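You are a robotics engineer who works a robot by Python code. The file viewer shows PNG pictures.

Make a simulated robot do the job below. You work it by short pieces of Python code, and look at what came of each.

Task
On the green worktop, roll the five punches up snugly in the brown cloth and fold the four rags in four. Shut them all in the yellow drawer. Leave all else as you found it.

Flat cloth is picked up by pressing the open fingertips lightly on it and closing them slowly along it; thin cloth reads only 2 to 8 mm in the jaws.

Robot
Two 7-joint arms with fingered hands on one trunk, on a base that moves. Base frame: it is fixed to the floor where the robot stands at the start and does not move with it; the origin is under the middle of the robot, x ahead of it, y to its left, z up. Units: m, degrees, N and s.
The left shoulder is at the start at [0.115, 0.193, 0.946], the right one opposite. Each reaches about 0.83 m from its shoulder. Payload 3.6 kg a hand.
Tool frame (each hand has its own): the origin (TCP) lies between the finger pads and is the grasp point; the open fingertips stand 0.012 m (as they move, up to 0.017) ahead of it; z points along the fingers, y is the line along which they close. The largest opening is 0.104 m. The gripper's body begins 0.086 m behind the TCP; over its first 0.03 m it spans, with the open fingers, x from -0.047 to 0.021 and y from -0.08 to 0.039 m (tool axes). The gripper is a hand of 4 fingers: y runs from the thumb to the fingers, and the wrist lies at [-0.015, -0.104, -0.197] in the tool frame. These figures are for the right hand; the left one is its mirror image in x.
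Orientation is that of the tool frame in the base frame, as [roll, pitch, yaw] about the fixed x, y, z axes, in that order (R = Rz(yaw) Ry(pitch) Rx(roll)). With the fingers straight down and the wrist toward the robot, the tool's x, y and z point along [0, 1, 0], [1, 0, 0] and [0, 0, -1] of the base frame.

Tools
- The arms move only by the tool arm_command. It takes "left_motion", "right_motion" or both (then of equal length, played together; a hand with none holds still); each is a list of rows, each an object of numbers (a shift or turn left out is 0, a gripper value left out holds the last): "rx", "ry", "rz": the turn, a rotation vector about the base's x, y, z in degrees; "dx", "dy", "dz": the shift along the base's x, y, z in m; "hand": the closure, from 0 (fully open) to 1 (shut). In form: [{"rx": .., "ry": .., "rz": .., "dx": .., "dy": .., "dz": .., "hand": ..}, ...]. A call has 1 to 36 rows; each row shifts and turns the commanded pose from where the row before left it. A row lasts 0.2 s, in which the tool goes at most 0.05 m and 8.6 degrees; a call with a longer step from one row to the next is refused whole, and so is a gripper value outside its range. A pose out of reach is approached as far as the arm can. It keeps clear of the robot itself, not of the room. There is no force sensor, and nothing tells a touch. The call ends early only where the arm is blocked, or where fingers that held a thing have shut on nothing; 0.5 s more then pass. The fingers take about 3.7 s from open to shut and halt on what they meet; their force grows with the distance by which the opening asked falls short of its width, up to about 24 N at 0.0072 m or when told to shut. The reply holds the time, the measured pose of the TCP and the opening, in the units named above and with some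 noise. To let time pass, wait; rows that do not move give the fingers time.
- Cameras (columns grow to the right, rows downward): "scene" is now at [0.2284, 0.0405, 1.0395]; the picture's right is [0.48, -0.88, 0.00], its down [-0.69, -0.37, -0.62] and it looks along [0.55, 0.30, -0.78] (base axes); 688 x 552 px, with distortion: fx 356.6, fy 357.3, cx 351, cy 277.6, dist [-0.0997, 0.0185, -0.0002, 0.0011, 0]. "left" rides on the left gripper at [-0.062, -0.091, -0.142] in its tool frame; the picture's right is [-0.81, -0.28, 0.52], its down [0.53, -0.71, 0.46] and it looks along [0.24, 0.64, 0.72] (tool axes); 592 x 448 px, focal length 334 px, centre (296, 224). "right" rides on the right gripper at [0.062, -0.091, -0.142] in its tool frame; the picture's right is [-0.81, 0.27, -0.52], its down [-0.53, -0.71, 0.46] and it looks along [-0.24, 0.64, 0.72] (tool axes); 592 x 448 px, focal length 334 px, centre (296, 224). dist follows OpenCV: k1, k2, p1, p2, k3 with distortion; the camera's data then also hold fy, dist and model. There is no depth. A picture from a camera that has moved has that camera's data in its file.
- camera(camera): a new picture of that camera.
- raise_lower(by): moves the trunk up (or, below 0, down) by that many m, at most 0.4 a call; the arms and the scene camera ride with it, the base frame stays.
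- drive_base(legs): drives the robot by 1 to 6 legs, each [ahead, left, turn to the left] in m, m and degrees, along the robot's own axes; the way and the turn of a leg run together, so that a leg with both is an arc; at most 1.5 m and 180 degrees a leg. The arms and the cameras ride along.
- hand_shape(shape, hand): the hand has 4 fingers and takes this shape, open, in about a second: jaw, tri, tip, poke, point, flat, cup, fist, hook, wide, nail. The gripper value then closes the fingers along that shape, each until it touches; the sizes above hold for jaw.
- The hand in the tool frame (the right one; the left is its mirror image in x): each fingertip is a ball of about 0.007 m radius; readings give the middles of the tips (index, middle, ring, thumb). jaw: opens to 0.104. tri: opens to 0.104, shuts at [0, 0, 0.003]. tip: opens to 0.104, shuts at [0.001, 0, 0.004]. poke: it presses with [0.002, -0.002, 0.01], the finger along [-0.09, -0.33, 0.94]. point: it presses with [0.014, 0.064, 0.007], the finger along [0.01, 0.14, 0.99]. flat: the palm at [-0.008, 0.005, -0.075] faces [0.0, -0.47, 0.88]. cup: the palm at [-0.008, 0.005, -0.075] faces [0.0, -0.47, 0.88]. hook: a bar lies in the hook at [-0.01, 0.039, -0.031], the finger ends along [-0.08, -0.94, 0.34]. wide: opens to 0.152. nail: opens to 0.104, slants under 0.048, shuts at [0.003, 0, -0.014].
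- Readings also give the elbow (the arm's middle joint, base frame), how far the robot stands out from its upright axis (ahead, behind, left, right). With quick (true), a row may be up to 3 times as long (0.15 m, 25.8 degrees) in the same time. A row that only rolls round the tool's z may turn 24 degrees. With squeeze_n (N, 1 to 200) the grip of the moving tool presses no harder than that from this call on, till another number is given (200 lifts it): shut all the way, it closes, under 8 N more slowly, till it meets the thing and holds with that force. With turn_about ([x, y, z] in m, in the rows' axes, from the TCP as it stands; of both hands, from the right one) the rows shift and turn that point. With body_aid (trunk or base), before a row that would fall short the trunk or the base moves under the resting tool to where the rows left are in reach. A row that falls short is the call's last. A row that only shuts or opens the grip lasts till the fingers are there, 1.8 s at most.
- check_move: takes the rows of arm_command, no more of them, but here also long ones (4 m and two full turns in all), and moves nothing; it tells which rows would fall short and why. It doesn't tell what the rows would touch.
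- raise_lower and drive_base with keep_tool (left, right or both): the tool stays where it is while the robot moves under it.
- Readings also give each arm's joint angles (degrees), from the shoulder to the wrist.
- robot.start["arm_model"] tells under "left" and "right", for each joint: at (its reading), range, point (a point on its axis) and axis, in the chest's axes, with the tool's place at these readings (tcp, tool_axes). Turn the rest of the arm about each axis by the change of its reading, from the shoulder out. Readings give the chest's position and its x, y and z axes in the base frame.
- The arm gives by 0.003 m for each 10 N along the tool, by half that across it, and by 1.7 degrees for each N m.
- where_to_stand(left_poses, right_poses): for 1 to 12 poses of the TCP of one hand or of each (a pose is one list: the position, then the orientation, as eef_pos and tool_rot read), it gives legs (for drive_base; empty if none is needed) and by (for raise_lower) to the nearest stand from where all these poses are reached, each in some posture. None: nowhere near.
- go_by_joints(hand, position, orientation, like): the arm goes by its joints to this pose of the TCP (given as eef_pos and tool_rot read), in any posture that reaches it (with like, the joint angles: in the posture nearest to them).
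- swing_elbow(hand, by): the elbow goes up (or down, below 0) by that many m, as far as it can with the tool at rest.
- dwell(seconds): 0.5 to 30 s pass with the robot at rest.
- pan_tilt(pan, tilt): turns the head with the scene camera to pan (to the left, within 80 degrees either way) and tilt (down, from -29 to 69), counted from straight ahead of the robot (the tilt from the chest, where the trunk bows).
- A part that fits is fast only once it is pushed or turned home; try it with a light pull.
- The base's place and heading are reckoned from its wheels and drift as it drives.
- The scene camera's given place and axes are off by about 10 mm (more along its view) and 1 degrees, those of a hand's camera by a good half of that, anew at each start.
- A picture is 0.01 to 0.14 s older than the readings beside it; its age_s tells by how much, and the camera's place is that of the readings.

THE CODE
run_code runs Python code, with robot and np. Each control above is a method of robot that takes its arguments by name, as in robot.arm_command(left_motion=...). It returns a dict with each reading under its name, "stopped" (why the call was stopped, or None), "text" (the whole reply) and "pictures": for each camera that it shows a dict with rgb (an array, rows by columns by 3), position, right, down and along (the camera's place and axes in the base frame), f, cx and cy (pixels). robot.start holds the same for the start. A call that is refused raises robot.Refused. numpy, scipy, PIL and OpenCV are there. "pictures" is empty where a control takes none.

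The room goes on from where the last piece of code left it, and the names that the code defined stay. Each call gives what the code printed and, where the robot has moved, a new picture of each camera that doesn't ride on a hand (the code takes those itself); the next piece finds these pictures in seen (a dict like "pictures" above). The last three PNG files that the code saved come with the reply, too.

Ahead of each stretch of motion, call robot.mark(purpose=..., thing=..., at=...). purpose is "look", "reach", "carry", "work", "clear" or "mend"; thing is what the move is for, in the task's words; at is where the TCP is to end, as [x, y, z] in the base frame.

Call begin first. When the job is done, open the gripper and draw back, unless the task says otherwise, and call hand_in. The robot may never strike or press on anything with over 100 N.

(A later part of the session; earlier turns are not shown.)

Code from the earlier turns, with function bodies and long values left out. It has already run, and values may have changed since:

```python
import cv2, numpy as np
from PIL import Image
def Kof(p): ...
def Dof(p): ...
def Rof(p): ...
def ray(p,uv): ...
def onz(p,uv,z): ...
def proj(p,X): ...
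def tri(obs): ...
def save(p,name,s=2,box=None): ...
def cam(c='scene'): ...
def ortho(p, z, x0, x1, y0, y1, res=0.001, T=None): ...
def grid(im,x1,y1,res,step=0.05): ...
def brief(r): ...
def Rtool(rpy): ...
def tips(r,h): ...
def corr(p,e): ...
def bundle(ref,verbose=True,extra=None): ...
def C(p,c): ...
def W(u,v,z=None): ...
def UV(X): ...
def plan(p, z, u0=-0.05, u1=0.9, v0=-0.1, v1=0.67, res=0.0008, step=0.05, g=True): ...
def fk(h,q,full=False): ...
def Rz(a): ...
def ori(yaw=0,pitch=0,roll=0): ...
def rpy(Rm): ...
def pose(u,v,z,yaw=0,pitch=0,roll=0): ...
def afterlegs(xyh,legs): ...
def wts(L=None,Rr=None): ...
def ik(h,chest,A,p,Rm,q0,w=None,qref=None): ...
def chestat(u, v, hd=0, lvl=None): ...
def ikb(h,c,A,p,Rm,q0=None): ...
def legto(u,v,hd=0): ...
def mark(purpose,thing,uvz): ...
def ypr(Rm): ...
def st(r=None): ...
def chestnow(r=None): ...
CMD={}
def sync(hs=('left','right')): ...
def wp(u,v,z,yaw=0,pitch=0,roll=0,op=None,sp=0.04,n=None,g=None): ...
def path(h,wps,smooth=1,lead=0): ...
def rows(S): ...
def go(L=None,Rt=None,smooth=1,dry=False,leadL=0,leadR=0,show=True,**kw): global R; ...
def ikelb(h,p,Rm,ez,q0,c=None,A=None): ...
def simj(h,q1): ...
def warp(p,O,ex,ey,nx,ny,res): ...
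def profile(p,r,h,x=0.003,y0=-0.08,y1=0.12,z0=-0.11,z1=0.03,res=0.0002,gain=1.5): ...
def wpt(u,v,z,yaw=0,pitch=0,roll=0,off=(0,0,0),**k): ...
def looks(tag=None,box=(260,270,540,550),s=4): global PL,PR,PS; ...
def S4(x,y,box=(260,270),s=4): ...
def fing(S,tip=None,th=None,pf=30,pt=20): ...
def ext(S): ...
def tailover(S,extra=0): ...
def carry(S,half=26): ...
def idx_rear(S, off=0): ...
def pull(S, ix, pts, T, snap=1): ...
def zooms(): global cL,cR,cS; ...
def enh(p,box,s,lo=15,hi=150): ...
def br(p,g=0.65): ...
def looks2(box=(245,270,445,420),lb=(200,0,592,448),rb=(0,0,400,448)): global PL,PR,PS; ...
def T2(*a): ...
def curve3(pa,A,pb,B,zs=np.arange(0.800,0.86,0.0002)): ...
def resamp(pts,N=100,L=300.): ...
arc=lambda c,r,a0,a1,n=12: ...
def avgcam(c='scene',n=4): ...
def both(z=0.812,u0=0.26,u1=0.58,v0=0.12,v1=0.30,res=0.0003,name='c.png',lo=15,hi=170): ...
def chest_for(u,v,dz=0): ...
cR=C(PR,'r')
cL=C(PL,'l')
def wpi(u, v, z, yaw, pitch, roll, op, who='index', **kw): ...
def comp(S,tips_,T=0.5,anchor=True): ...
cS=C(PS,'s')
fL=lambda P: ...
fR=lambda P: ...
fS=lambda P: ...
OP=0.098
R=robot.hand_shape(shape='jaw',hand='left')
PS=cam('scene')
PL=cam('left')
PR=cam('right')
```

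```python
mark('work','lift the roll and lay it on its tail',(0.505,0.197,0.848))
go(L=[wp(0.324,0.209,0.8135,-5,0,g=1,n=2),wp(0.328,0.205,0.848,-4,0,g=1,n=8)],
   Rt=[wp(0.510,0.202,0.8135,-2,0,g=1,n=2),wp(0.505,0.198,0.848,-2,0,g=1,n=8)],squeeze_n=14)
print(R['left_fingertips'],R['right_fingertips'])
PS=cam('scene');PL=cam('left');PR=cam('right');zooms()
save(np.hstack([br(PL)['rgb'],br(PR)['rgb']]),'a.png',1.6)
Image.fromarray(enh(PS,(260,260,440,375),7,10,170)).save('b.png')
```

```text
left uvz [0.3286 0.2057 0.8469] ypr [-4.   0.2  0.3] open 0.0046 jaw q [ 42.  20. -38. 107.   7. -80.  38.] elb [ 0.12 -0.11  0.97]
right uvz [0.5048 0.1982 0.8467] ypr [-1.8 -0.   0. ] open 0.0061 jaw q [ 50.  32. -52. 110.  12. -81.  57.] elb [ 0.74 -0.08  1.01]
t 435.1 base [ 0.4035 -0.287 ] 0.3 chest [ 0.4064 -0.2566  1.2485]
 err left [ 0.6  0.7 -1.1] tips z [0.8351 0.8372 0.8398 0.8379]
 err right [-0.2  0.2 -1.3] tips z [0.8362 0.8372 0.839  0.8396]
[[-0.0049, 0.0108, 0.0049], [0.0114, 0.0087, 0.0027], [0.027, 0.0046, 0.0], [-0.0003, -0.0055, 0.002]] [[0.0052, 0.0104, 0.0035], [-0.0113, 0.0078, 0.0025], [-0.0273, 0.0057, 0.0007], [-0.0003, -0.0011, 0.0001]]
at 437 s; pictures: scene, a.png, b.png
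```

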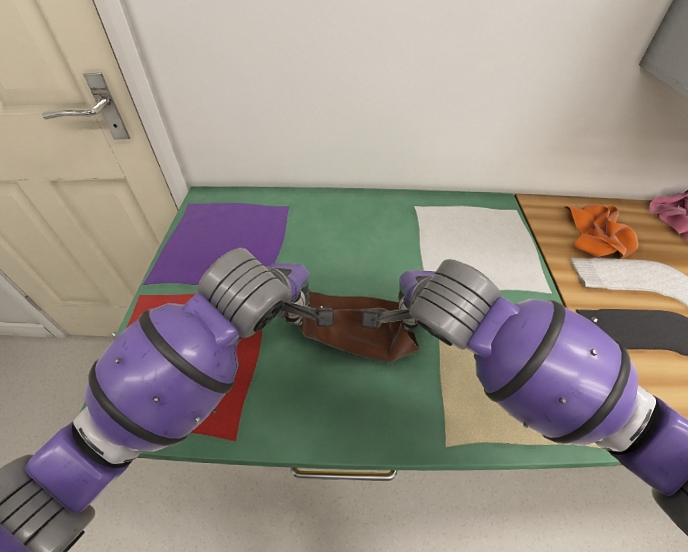

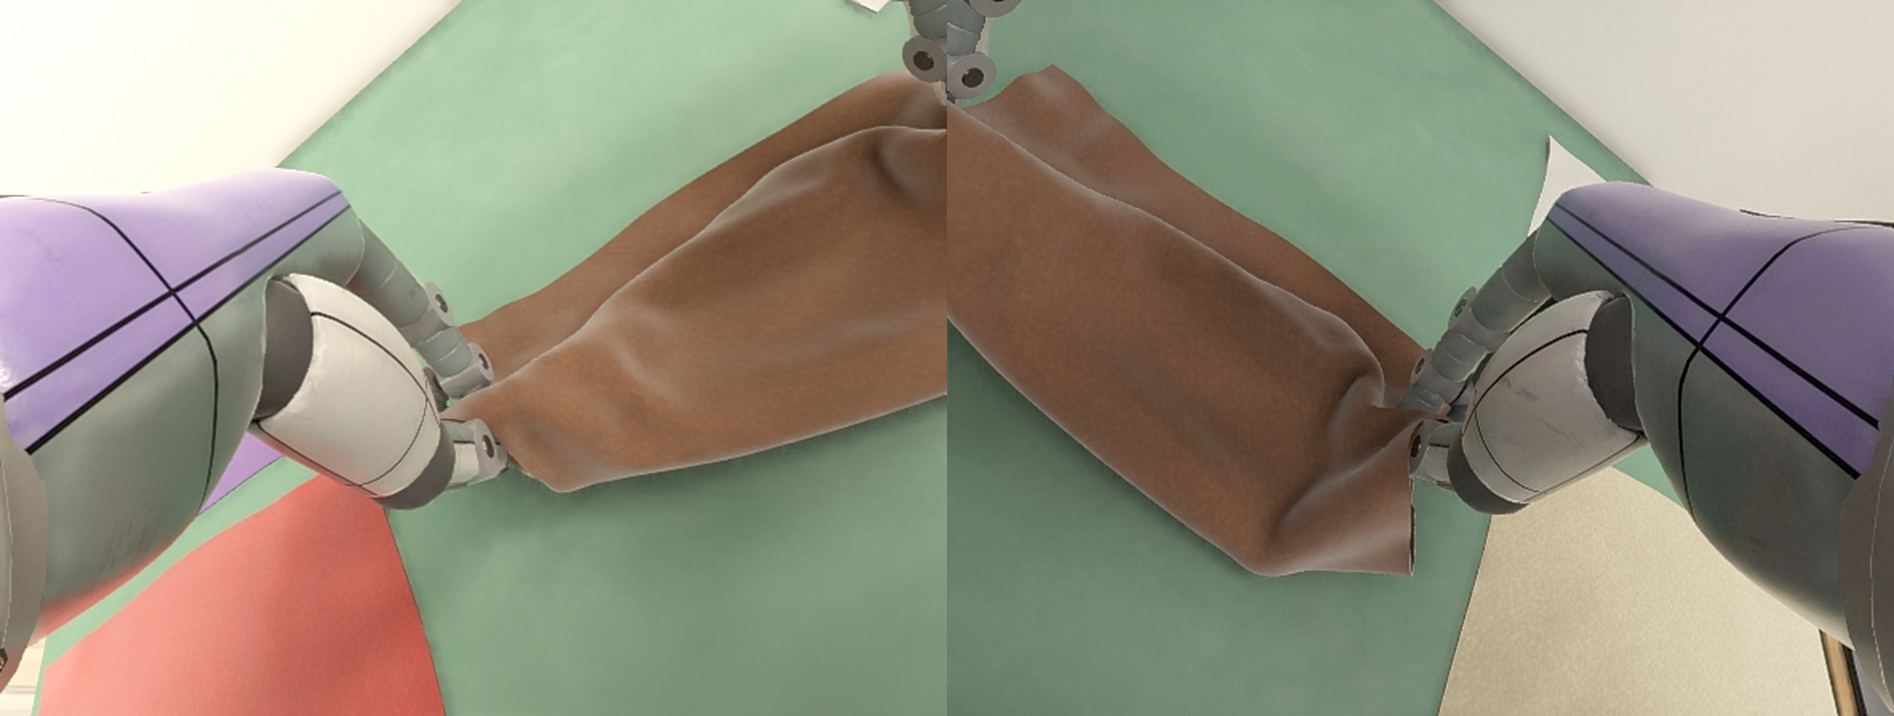

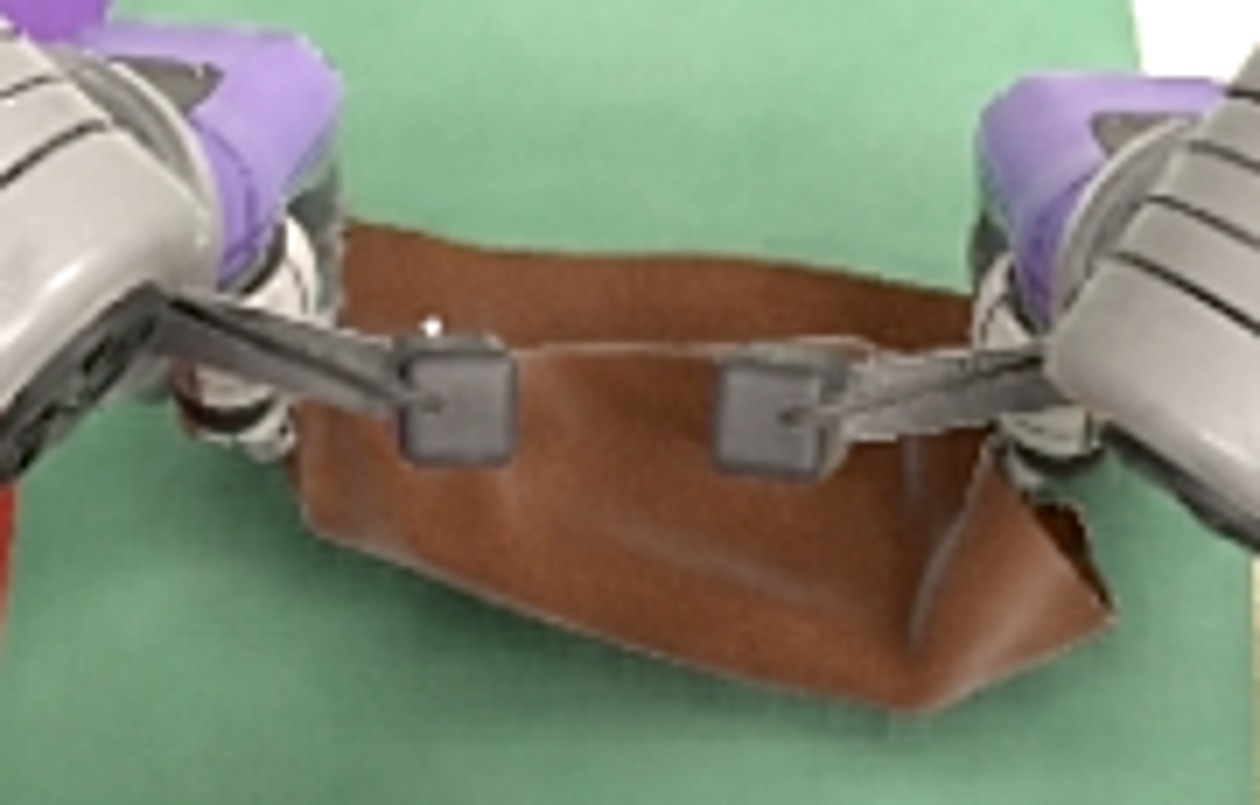

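```python
fS=lambda P:[(260+x/7,260+y/7) for x,y in P]
eS=fS([(305,525),(400,563),(500,605),(600,645),(700,675),(800,695),(915,712)])
eL=[(x/1.6,y/1.6) for x,y in [(556,491),(620,477),(700,463),(780,443),(860,418),(946,394)]]
eR=[((x-947)/1.6,y/1.6) for x,y in [(948,320),(1000,377),(1060,428),(1130,480),(1200,530),(1262,574)]]
print(np.round(curve3(cS,eS,cL,eL,np.arange(0.795,0.86,0.0002)),4))
print(np.round(curve3(cS,eS,cR,eR,np.arange(0.795,0.86,0.0002)),4))
print(T2((cS,eS[0]),(cL,eL[0])),T2((cS,eS[-1]),(cR,eR[-1])))
print(T2((cS,fS([(1112,615)])[0]),(cR,((1412-947)/1.6,575/1.6))))
```

```text
[[ 0.334   0.1949  0.809   2.23  ]
 [ 0.3574  0.1864  0.8068  0.1867]
 [ 0.3818  0.1768  0.8048  0.1615]
 [ 0.4056  0.1721  0.795   1.0703]
 [ 0.4296  0.1647  0.795   3.0845]
 [ 0.4532  0.16    0.795   5.0673]
 [ 0.4802  0.1561  0.795  76.4716]]
[[ 0.3318  0.2033  0.795  57.7684]
 [ 0.3567  0.1904  0.8    14.0097]
 [ 0.3824  0.171   0.8152  0.147 ]
 [ 0.4058  0.1667  0.805   0.1366]
 [ 0.4295  0.1643  0.7958  0.0785]
 [ 0.4532  0.1599  0.7952  0.3265]
 [ 0.4795  0.1534  0.8002  0.1474]]
(array([0.3345, 0.1945, 0.809 ]), [array([0.3, 0.3]), array([-1.1, -0.2])]) (array([0.4799, 0.1512, 0.8055]), [array([ 0.6, -0.3]), array([-2.2, -0. ])])
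(array([0.5221, 0.164 , 0.8281]), [array([-0. ,  0.1]), array([ 0.2, -0.2])])
at 437 s; pictures: none, as the robot has not moved
```

```python
mark('work','raise the pin end of the roll',(0.331,0.208,0.876))
go(L=[wp(0.328,0.206,0.850,-10,0,g=1,n=4),wp(0.331,0.208,0.876,-32,0,g=1,n=9)],
   Rt=[wp(0.506,0.198,0.846,-2,0,op=0.025,n=4),wp(0.515,0.198,0.872,-4,0,op=0.075,n=9)],squeeze_n=14)
print(R['left_fingertips'],R['right_fingertips'])
PS=cam('scene');PL=cam('left');PR=cam('right');zooms()
save(np.hstack([br(PL)['rgb'],br(PR)['rgb']]),'a.png',1.6)
Image.fromarray(enh(PS,(260,260,440,375),7,10,170)).save('b.png')
```

```text
left uvz [0.3313 0.2083 0.8747] ypr [-31.8  -0.1  -0.1] open 0.0026 jaw q [ 49.  29. -40. 106.  33. -72.  13.] elb [ 0.08 -0.09  1.  ]
right uvz [0.515  0.1982 0.8704] ypr [-3.9  0.  -0.1] open 0.0763 jaw q [ 51.  33. -50. 113.  14. -85.  58.] elb [ 0.75 -0.08  1.01]
t 441.6 base [ 0.4035 -0.287 ] 0.3 chest [ 0.4063 -0.2568  1.2491]
 err left [ 0.3  0.3 -1.3] tips z [0.8628 0.865  0.8676 0.8656]
 err right [-0.   0.2 -1.6] tips z [0.8591 0.8599 0.8634 0.8598]
[[-0.0072, 0.011, 0.0049], [0.0114, 0.0087, 0.0027], [0.0264, 0.0046, 0.0001], [-0.0014, -0.0051, 0.0021]] [[0.0063, 0.0441, 0.0043], [-0.0115, 0.0438, 0.0035], [-0.0268, 0.0436, 0.0], [-0.0007, -0.0449, 0.0036]]
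at 442 s; pictures: scene, a.png, b.png
```

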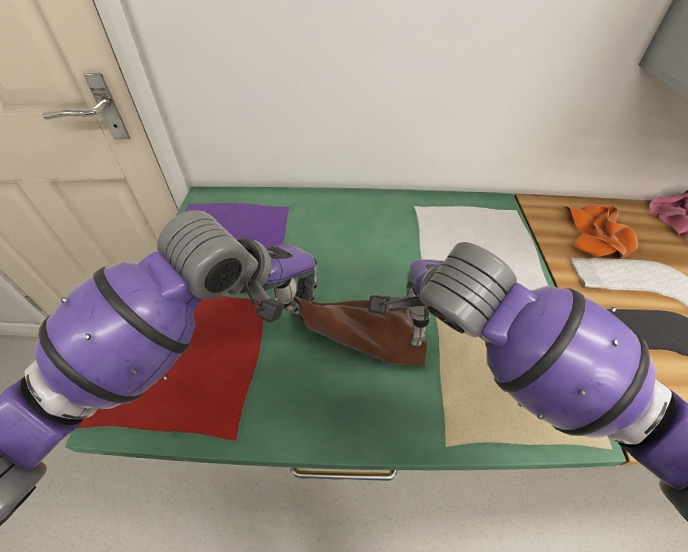

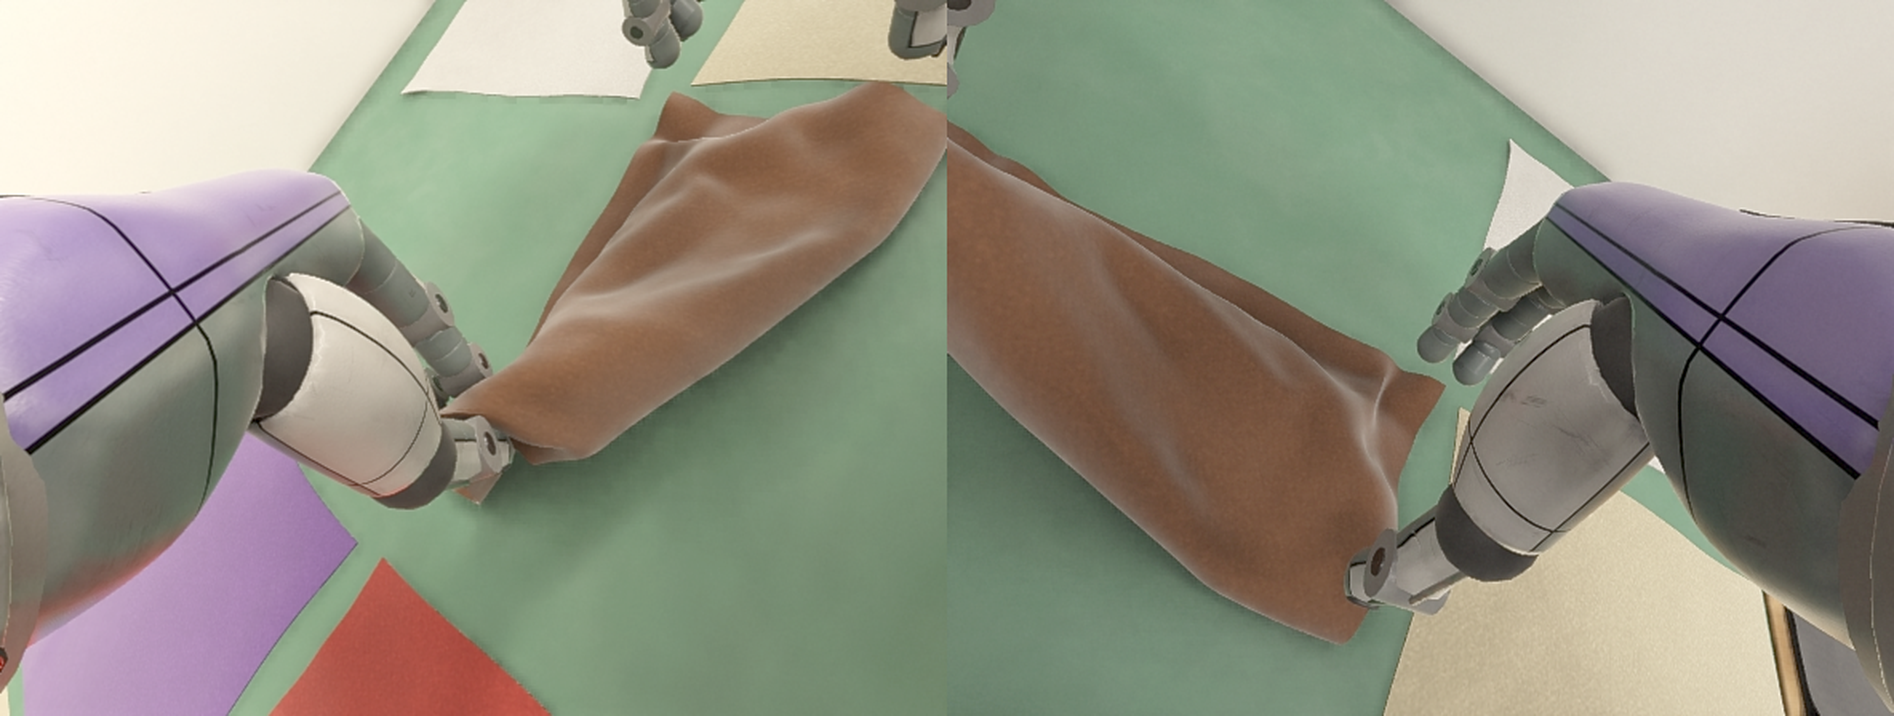

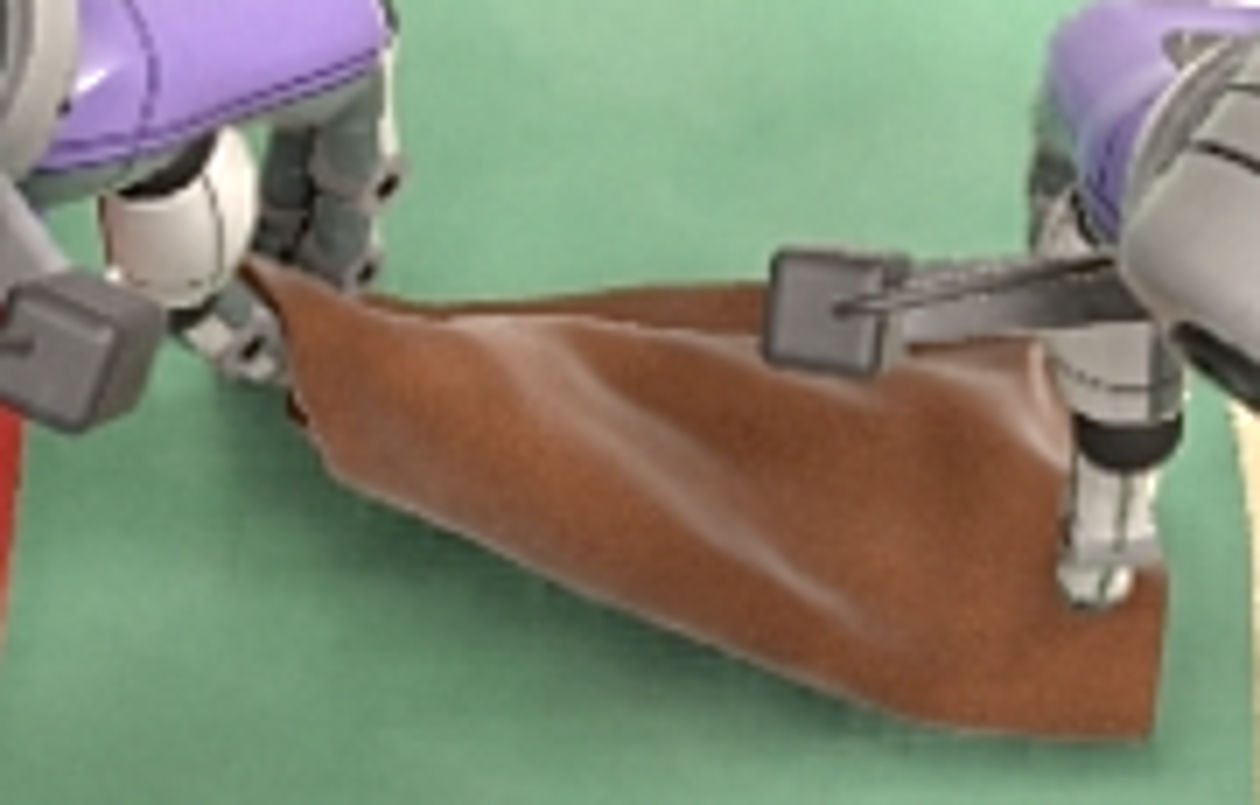

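```python
eS=fS([(330,475),(420,518),(520,565),(620,608),(720,650),(820,690),(910,720),(1030,735),(1150,738)])
eL=[(x/1.6,y/1.6) for x,y in [(588,457),(660,400),(740,345),(810,295),(878,245),(915,200),(946,150)]]
eR=[((x-947)/1.6,y/1.6) for x,y in [(948,352),(1000,405),(1080,475),(1150,533),(1210,585),(1280,620),(1345,643)]]
print(T2((cS,eS[0]),(cL,eL[0])),T2((cS,eS[6]),(cL,eL[4]),(cR,eR[4])),T2((cS,eS[-1]),(cR,eR[-1])))
print(np.round(curve3(cS,eS,cL,eL,np.arange(0.795,0.86,0.0002)),4))
print(np.round(curve3(cS,eS,cR,eR,np.arange(0.795,0.86,0.0002)),4))
rL=[(x/1.6,y/1.6) for x,y in [(530,345),(575,285),(620,228),(670,178),(740,133)]]
rR=[((x-947)/1.6,y/1.6) for x,y in [(948,140),(1040,193),(1130,240),(1230,305),(1320,365),(1370,420)]]
rS=fS([(450,320),(560,318),(660,328),(760,340),(930,365),(1030,420)])
print('rear',np.round(curve3(cR,rR,cL,rL,np.arange(0.795,0.88,0.0002)),4))
print('rear',np.round(curve3(cS,rS,cL,rL,np.arange(0.795,0.88,0.0002)),4))
both(z=0.803,u0=0.26,u1=0.58,v0=0.12,v1=0.32)
Image.fromarray(enh(PL,(250,180,440,340),6,20,200)).save('a.png')
```

```text
(array([0.3455, 0.181 , 0.8553]), [array([ 0.2, -0.4]), array([0.9, 1.2])]) (array([0.4789, 0.1502, 0.8024]), [array([0.5, 0.1]), array([1.2, 0. ]), array([-1. , -1.8])]) (array([0.534 , 0.1465, 0.8033]), [array([ 0.3, -0.2]), array([-1.2,  0.4])])
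[[0.3452 0.1805 0.8548 2.909 ]
 [0.3601 0.2062 0.795  4.0681]
 [0.3855 0.1936 0.795  6.986 ]
 [0.4104 0.1664 0.8232 5.9524]
 [0.4343 0.1715 0.795  4.9306]
 [0.458  0.1614 0.795  3.7423]
 [0.4789 0.1538 0.7954 1.0502]
 [0.5057 0.1468 0.8024 0.1042]
 [0.535  0.1497 0.796  4.1857]]
[[ 0.3366  0.2181  0.795  62.4238]
 [ 0.361   0.2004  0.8046 25.9328]
 [ 0.3872  0.1741  0.8284  0.0774]
 [ 0.4104  0.1672  0.8218  0.3886]
 [ 0.4336  0.1616  0.8132  0.2004]
 [ 0.4572  0.1565  0.8044  0.0762]
 [ 0.478   0.1499  0.803   0.2012]
 [ 0.5058  0.1471  0.8018  0.0816]
 [ 0.5339  0.1473  0.8008  0.133 ]]
rear [[0.3635 0.2073 0.8798 4.8015]
 [0.3818 0.2134 0.8706 0.0825]
 [0.3992 0.2339 0.844  0.0614]
 [0.4382 0.2332 0.8392 0.0569]
 [0.4834 0.2495 0.8088 0.0405]
 [0.5171 0.24   0.8016 0.1202]]
rear [[0.3716 0.2057 0.8798 1.6464]
 [0.395  0.2223 0.8584 0.0569]
 [0.4183 0.2231 0.8542 0.0755]
 [0.4421 0.226  0.8462 0.0564]
 [0.4858 0.238  0.82   0.0238]
 [0.5096 0.2229 0.819  0.102 ]]
at 442 s; pictures: c.png, a.png
```

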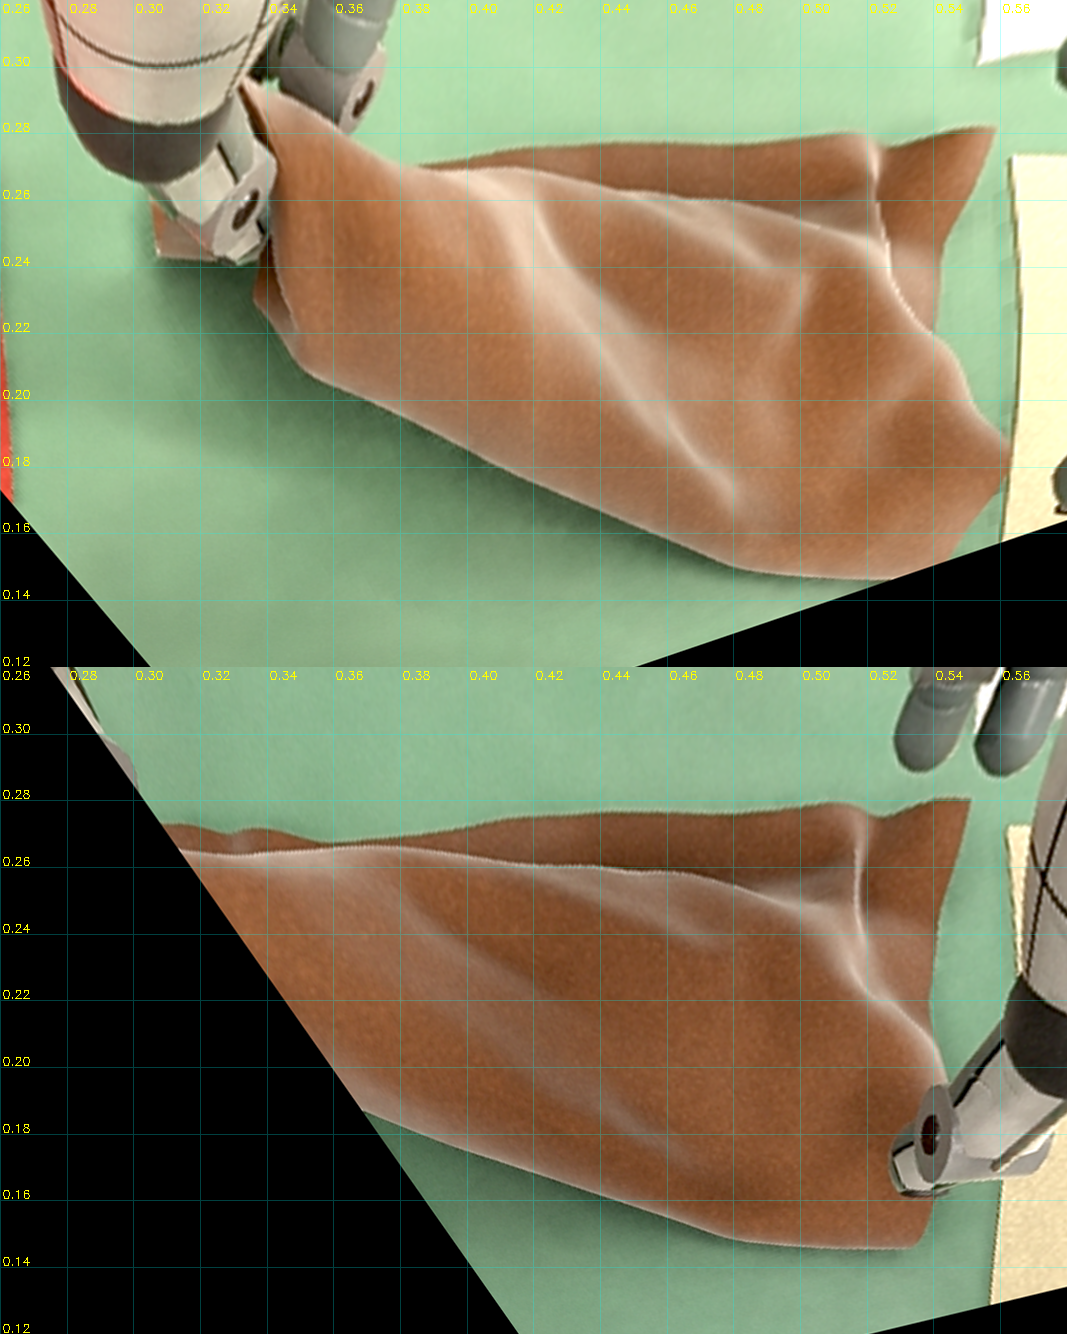

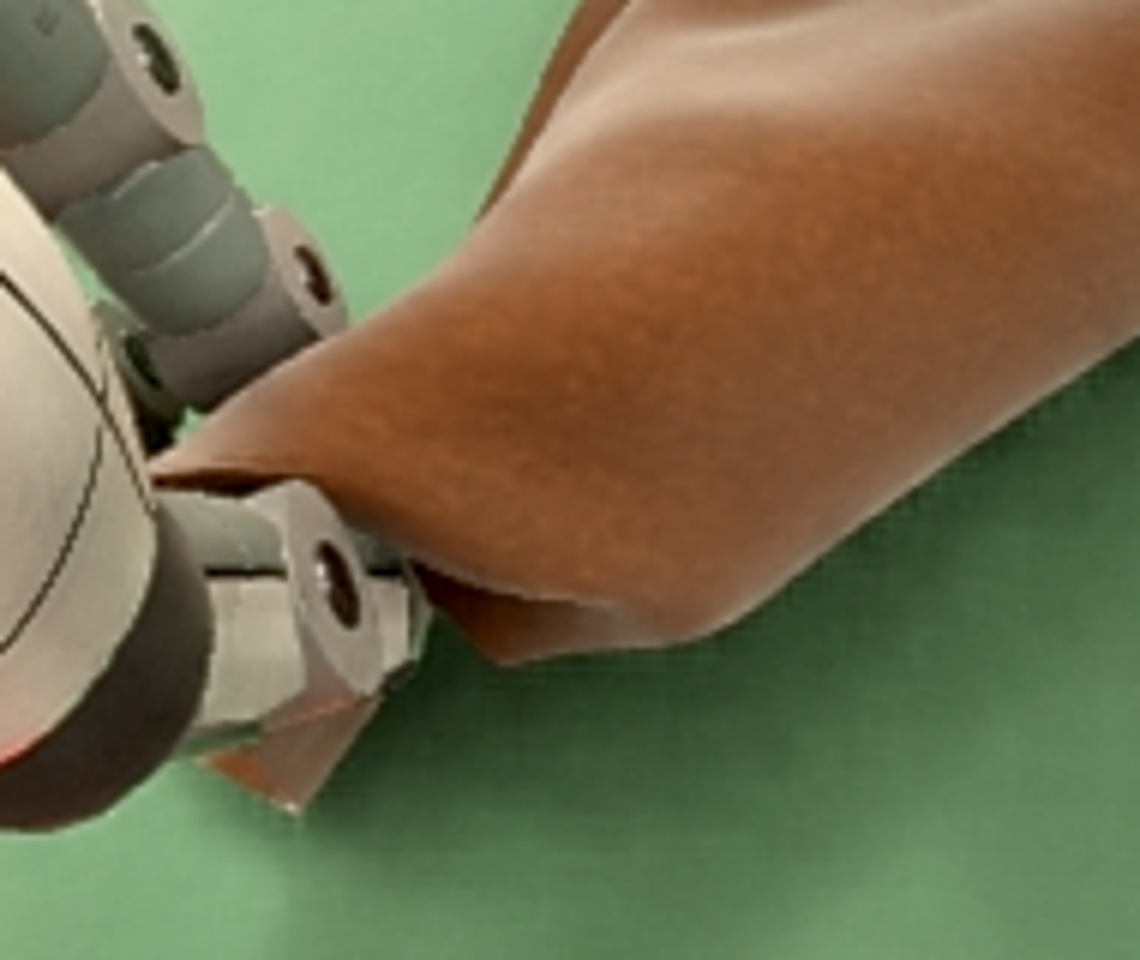

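```python
def camof(h,w): return np.round(UV(w['p']+w['R']@np.array([0.062*(1 if h=='right' else -1),-0.091,-0.142])),3)
for ro in (10,-10):
    w=wp(0.437,0.195,0.815,-8,0,ro);print(ro,camof('right',w),np.round(UV(w['p']+np.array([[0.006,0.056,0.0035],[-0.011,0.056,0.004],[-0.028,0.056,0],[0,-0.056,0.0025]])@w['R'].T),4))
print(camof('left',wp(0.331,0.208,0.876,-38,0)))
```

```text
10 [0.339 0.117 0.944] [[0.4395 0.2512 0.8105]
 [0.4562 0.2489 0.813 ]
 [0.4721 0.2466 0.8199]
 [0.4296 0.1395 0.8125]]
-10 [0.388 0.11  0.966] [[0.4383 0.2514 0.8126]
 [0.4548 0.249  0.8092]
 [0.4721 0.2466 0.8101]
 [0.4288 0.1396 0.8125]]
[0.324 0.098 1.018]
at 442 s; pictures: none, as the robot has not moved
```

```python
mark('reach','rolled punches',(0.44,0.195,0.8135))
go(Rt=[wp(0.47,0.196,0.868,-8,1,-8,op=0.098,n=5),wp(0.443,0.196,0.848,-8,1.5,-8,op=0.10,n=4),wp(0.440,0.196,0.8135,-8,1.5,-8,op=0.10,n=6)],
   L=[wp(0.331,0.208,0.878,-38,0,g=1,n=6)],squeeze_n=14)
PL=cam('left');PR=cam('right');a0=np.hstack([br(PL)['rgb'],br(PR)['rgb']])
go(Rt=[wp(0.440,0.195,0.8135,-8,1.5,-8,op=0.045,n=11)],squeeze_n=8)
print(R['left_fingertips'],R['right_fingertips'])
PS=cam('scene');PL=cam('left');PR=cam('right');zooms()
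save(np.vstack([a0,np.hstack([br(PL)['rgb'],br(PR)['rgb']])]),'a.png',1.5)
```

```text
left uvz [0.3319 0.2079 0.8768] ypr [-38.   -0.3   0.2] open 0.0026 jaw q [ 50.  30. -40. 105.  39. -70.   6.] elb [ 0.07 -0.08  1.01]
right uvz [0.4396 0.1962 0.8119] ypr [-7.7  1.9 -8. ] open 0.1006 jaw q [ 47.  23. -55. 103.   2. -75.  69.] elb [ 0.7  -0.09  0.98]
t 445.2 base [ 0.4035 -0.287 ] 0.3 chest [ 0.4063 -0.2569  1.2491]
 err left [ 0.9 -0.1 -1.2] tips z [0.8649 0.867  0.8696 0.8677]
 err right [-0.4  0.2 -1.6] tips z [0.8045 0.8016 0.8032 0.8016]
left uvz [0.3319 0.2078 0.8767] ypr [-38.   -0.2   0.2] open 0.0026 jaw q [ 50.  30. -40. 105.  39. -70.   6.] elb [ 0.07 -0.08  1.01]
right uvz [0.4392 0.195  0.8135] ypr [-7.8  1.6 -8.1] open 0.0908 jaw q [ 47.  23. -55. 103.   3. -76.  69.] elb [ 0.7  -0.09  0.98]
t 448.2 base [ 0.4035 -0.287 ] 0.3 chest [ 0.4063 -0.2571  1.2491]
 err right [-0.8  0.   0. ] tips z [0.8028 0.8026 0.8039 0.801 ]
[[-0.0072, 0.011, 0.0049], [0.0114, 0.0087, 0.0027], [0.0264, 0.0046, 0.0001], [-0.0014, -0.0051, 0.0021]] [[0.0063, 0.0479, 0.006], [-0.0108, 0.0495, 0.0038], [-0.0281, 0.0498, 0.0], [-0.0005, -0.0452, 0.0042]]
at 448 s; pictures: scene, a.png
```

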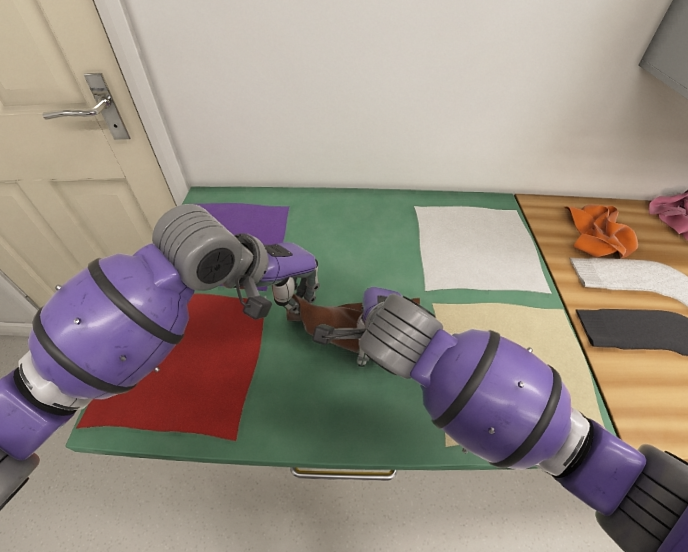

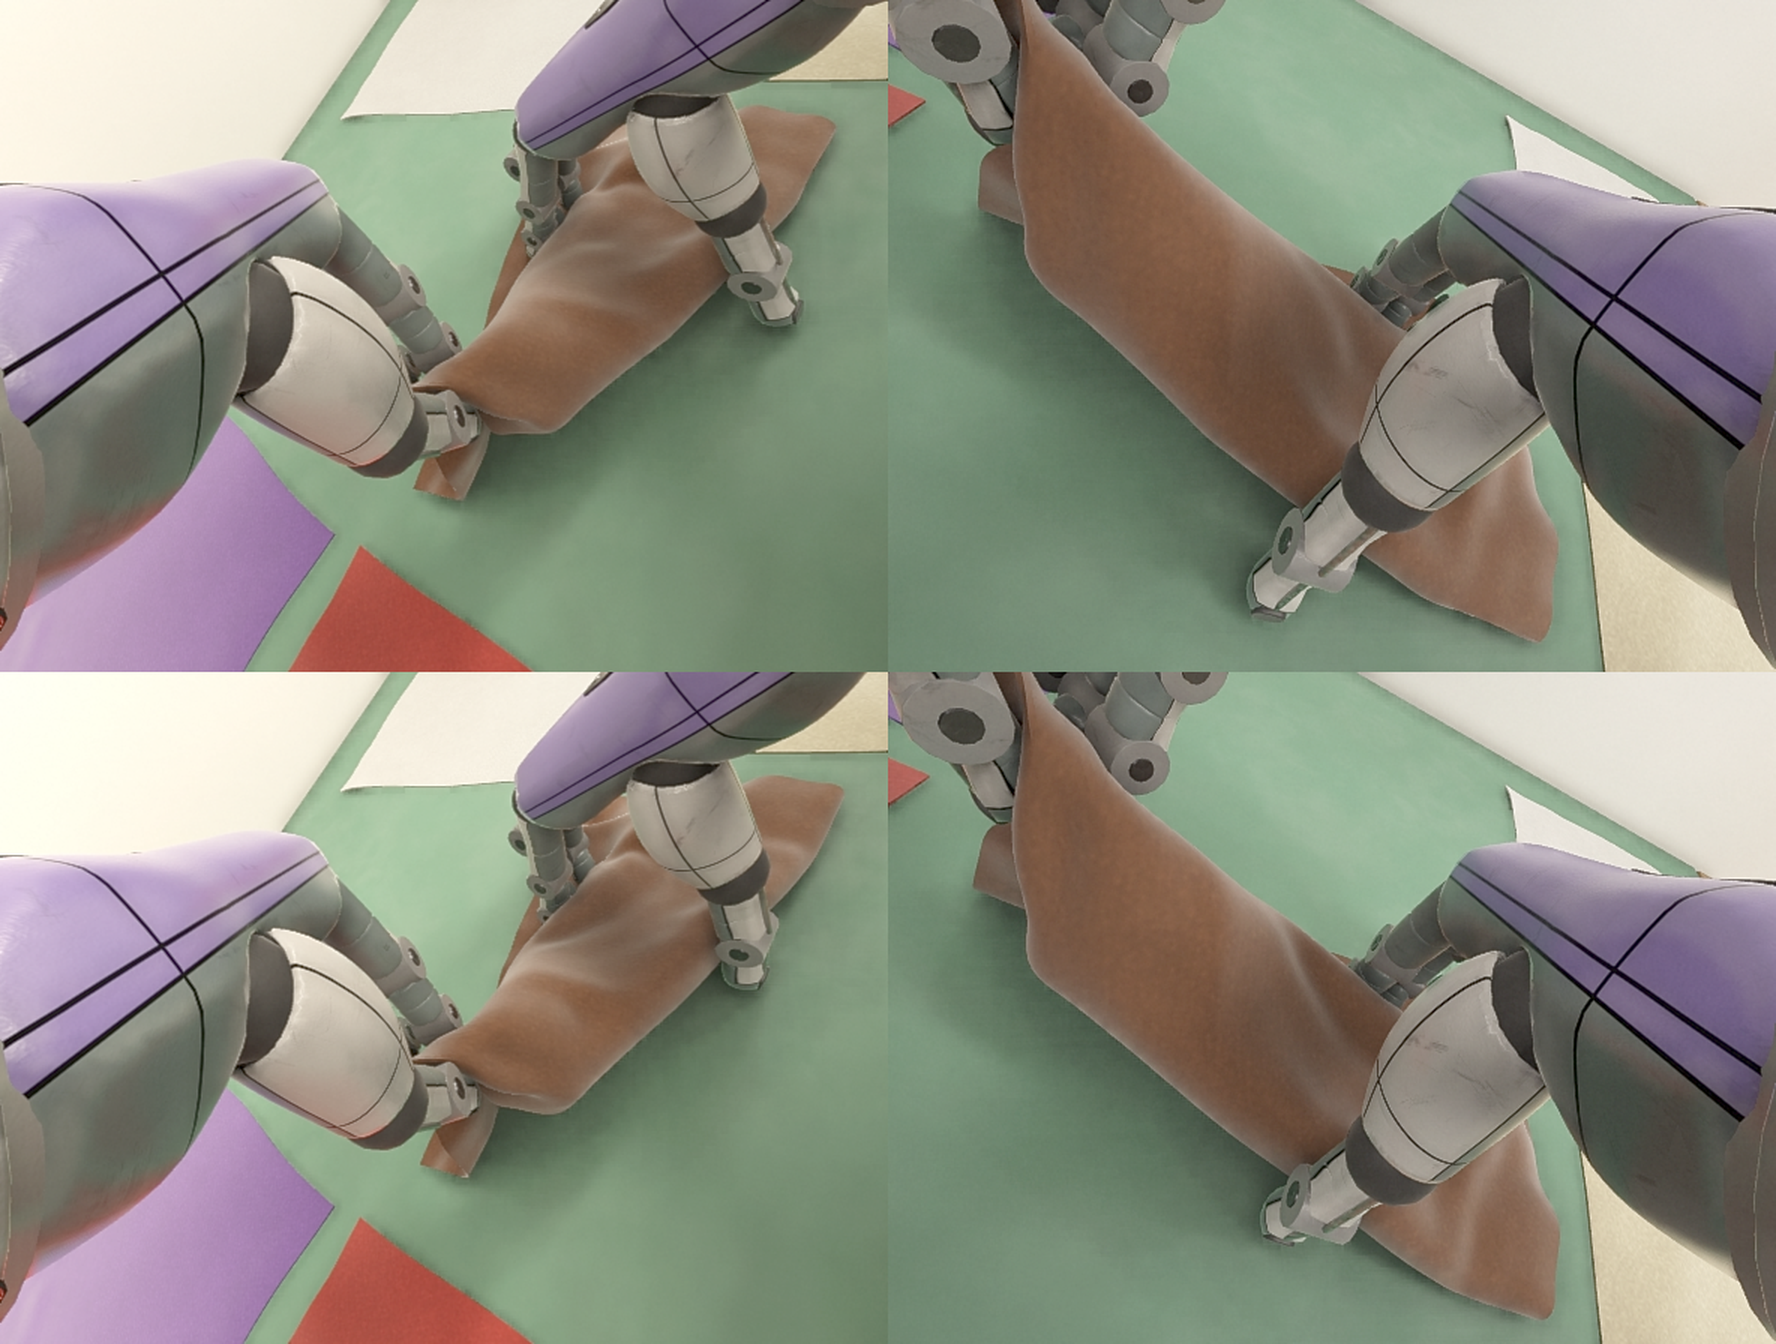

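```python
go(Rt=[wp(0.440,0.195,0.8152,-8,1.5,-8,op=0.04,n=2),wp(0.440,0.195,0.8152,-8,1.5,-8,op=0.02,n=5)],squeeze_n=12)
print(R['left_fingertips'],R['right_fingertips'])
PS=cam('scene');PL=cam('left');PR=cam('right');zooms()
save(np.hstack([br(PL)['rgb'],br(PR)['rgb']]),'a.png',1.6)
Image.fromarray(enh(PL,(300,60,580,320),4,20,200)).save('b.png')
```

```text
left uvz [0.332  0.2081 0.8773] ypr [-38.   -0.2   0.2] open 0.0026 jaw q [ 51.  30. -40. 105.  39. -71.   6.] elb [ 0.07 -0.08  1.01]
right uvz [0.4392 0.1948 0.813 ] ypr [-7.8  1.7 -8. ] open 0.0325 jaw q [ 47.  23. -55. 103.   2. -76.  69.] elb [ 0.7  -0.09  0.98]
t 450.3 base [ 0.4035 -0.287 ] 0.3 chest [ 0.4062 -0.2568  1.2491]
 err right [-0.8 -0.2 -2.2] tips z [0.8042 0.8025 0.8026 0.8046]
[[-0.0072, 0.011, 0.0049], [0.0114, 0.0087, 0.0027], [0.0264, 0.0046, 0.0001], [-0.0014, -0.0051, 0.0021]] [[0.0054, 0.022, 0.0032], [-0.0107, 0.024, 0.0027], [-0.0279, 0.0348, 0.0005], [0.001, -0.0148, 0.0011]]
at 451 s; pictures: scene, a.png, b.png
```

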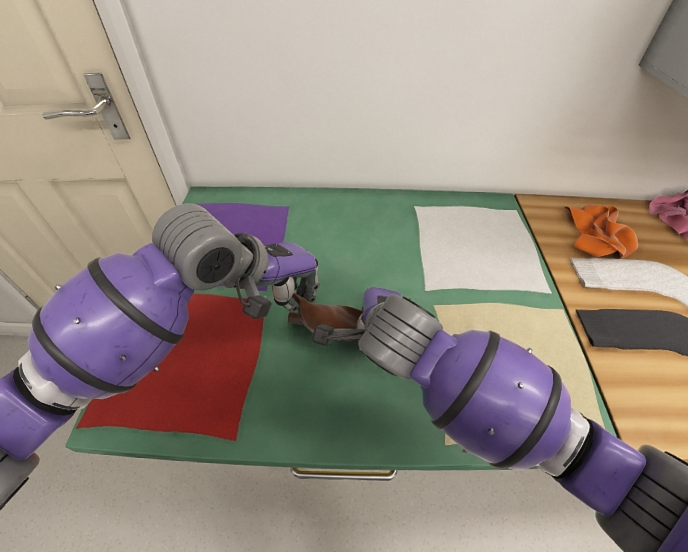

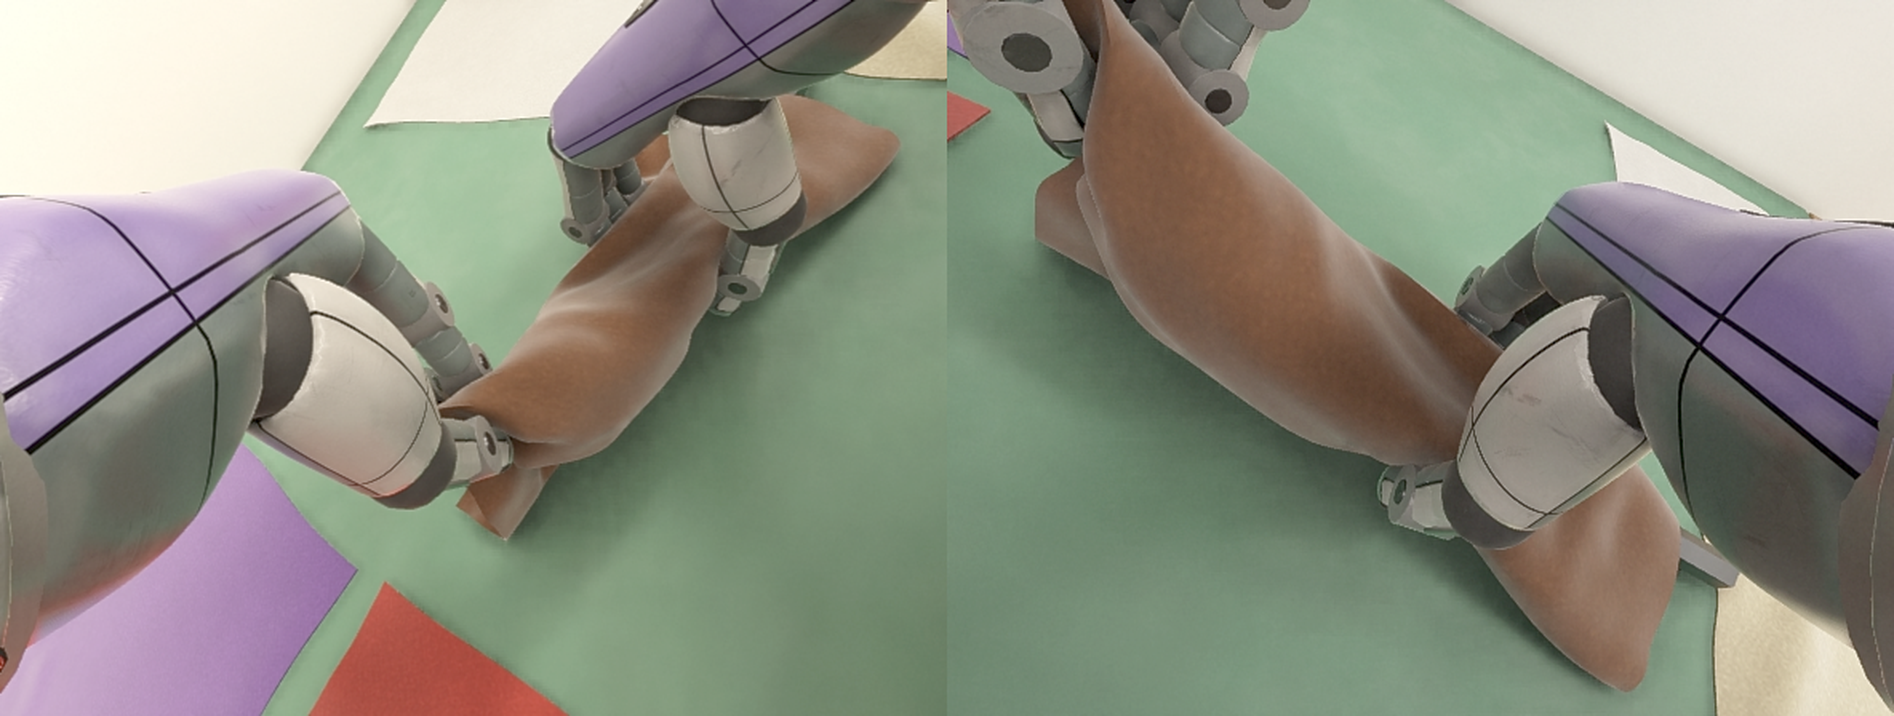

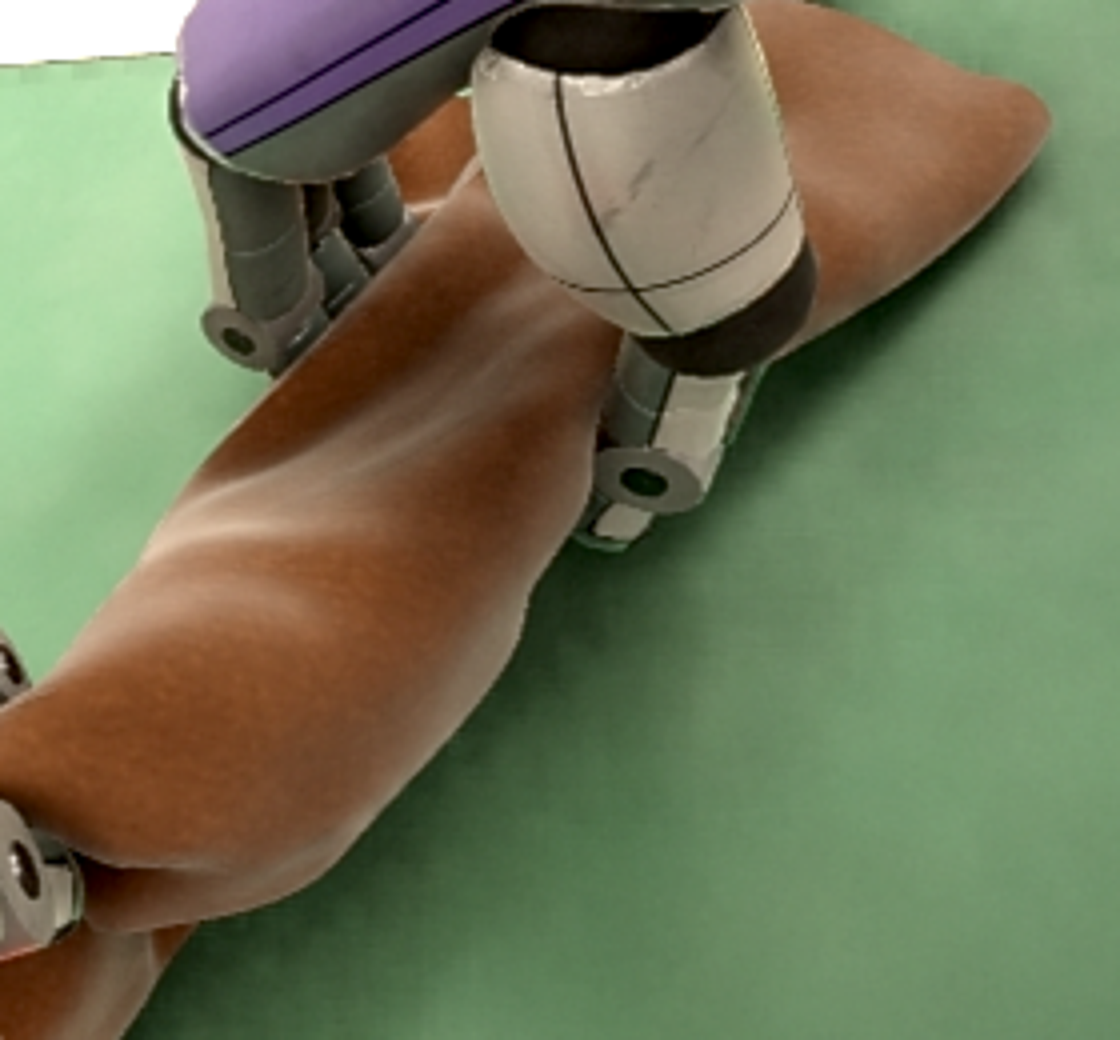

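```python
PR=avgcam('right',2);zooms()
Image.fromarray(enh(PR,(370,250,560,448),6,20,200)).save('a.png')
for z in (0.807,0.815,0.825): print(z,[np.round(UV(onz(cR,((x-947)/1.6,y/1.6),z))[0],3) for x,y in [(1737,575),(1730,587),(1680,528),(1678,560),(1628,690)]])
```

```text
0.807 [array([0.583, 0.191, 0.807]), array([0.577, 0.185, 0.807]), array([0.556, 0.203, 0.807]), array([0.552, 0.189, 0.807]), array([0.522, 0.14 , 0.807])]
0.815 [array([0.572, 0.186, 0.815]), array([0.567, 0.18 , 0.815]), array([0.547, 0.197, 0.815]), array([0.543, 0.184, 0.815]), array([0.515, 0.138, 0.815])]
0.825 [array([0.559, 0.18 , 0.825]), array([0.555, 0.175, 0.825]), array([0.536, 0.191, 0.825]), array([0.533, 0.179, 0.825]), array([0.506, 0.135, 0.825])]
at 451 s; pictures: a.png
```

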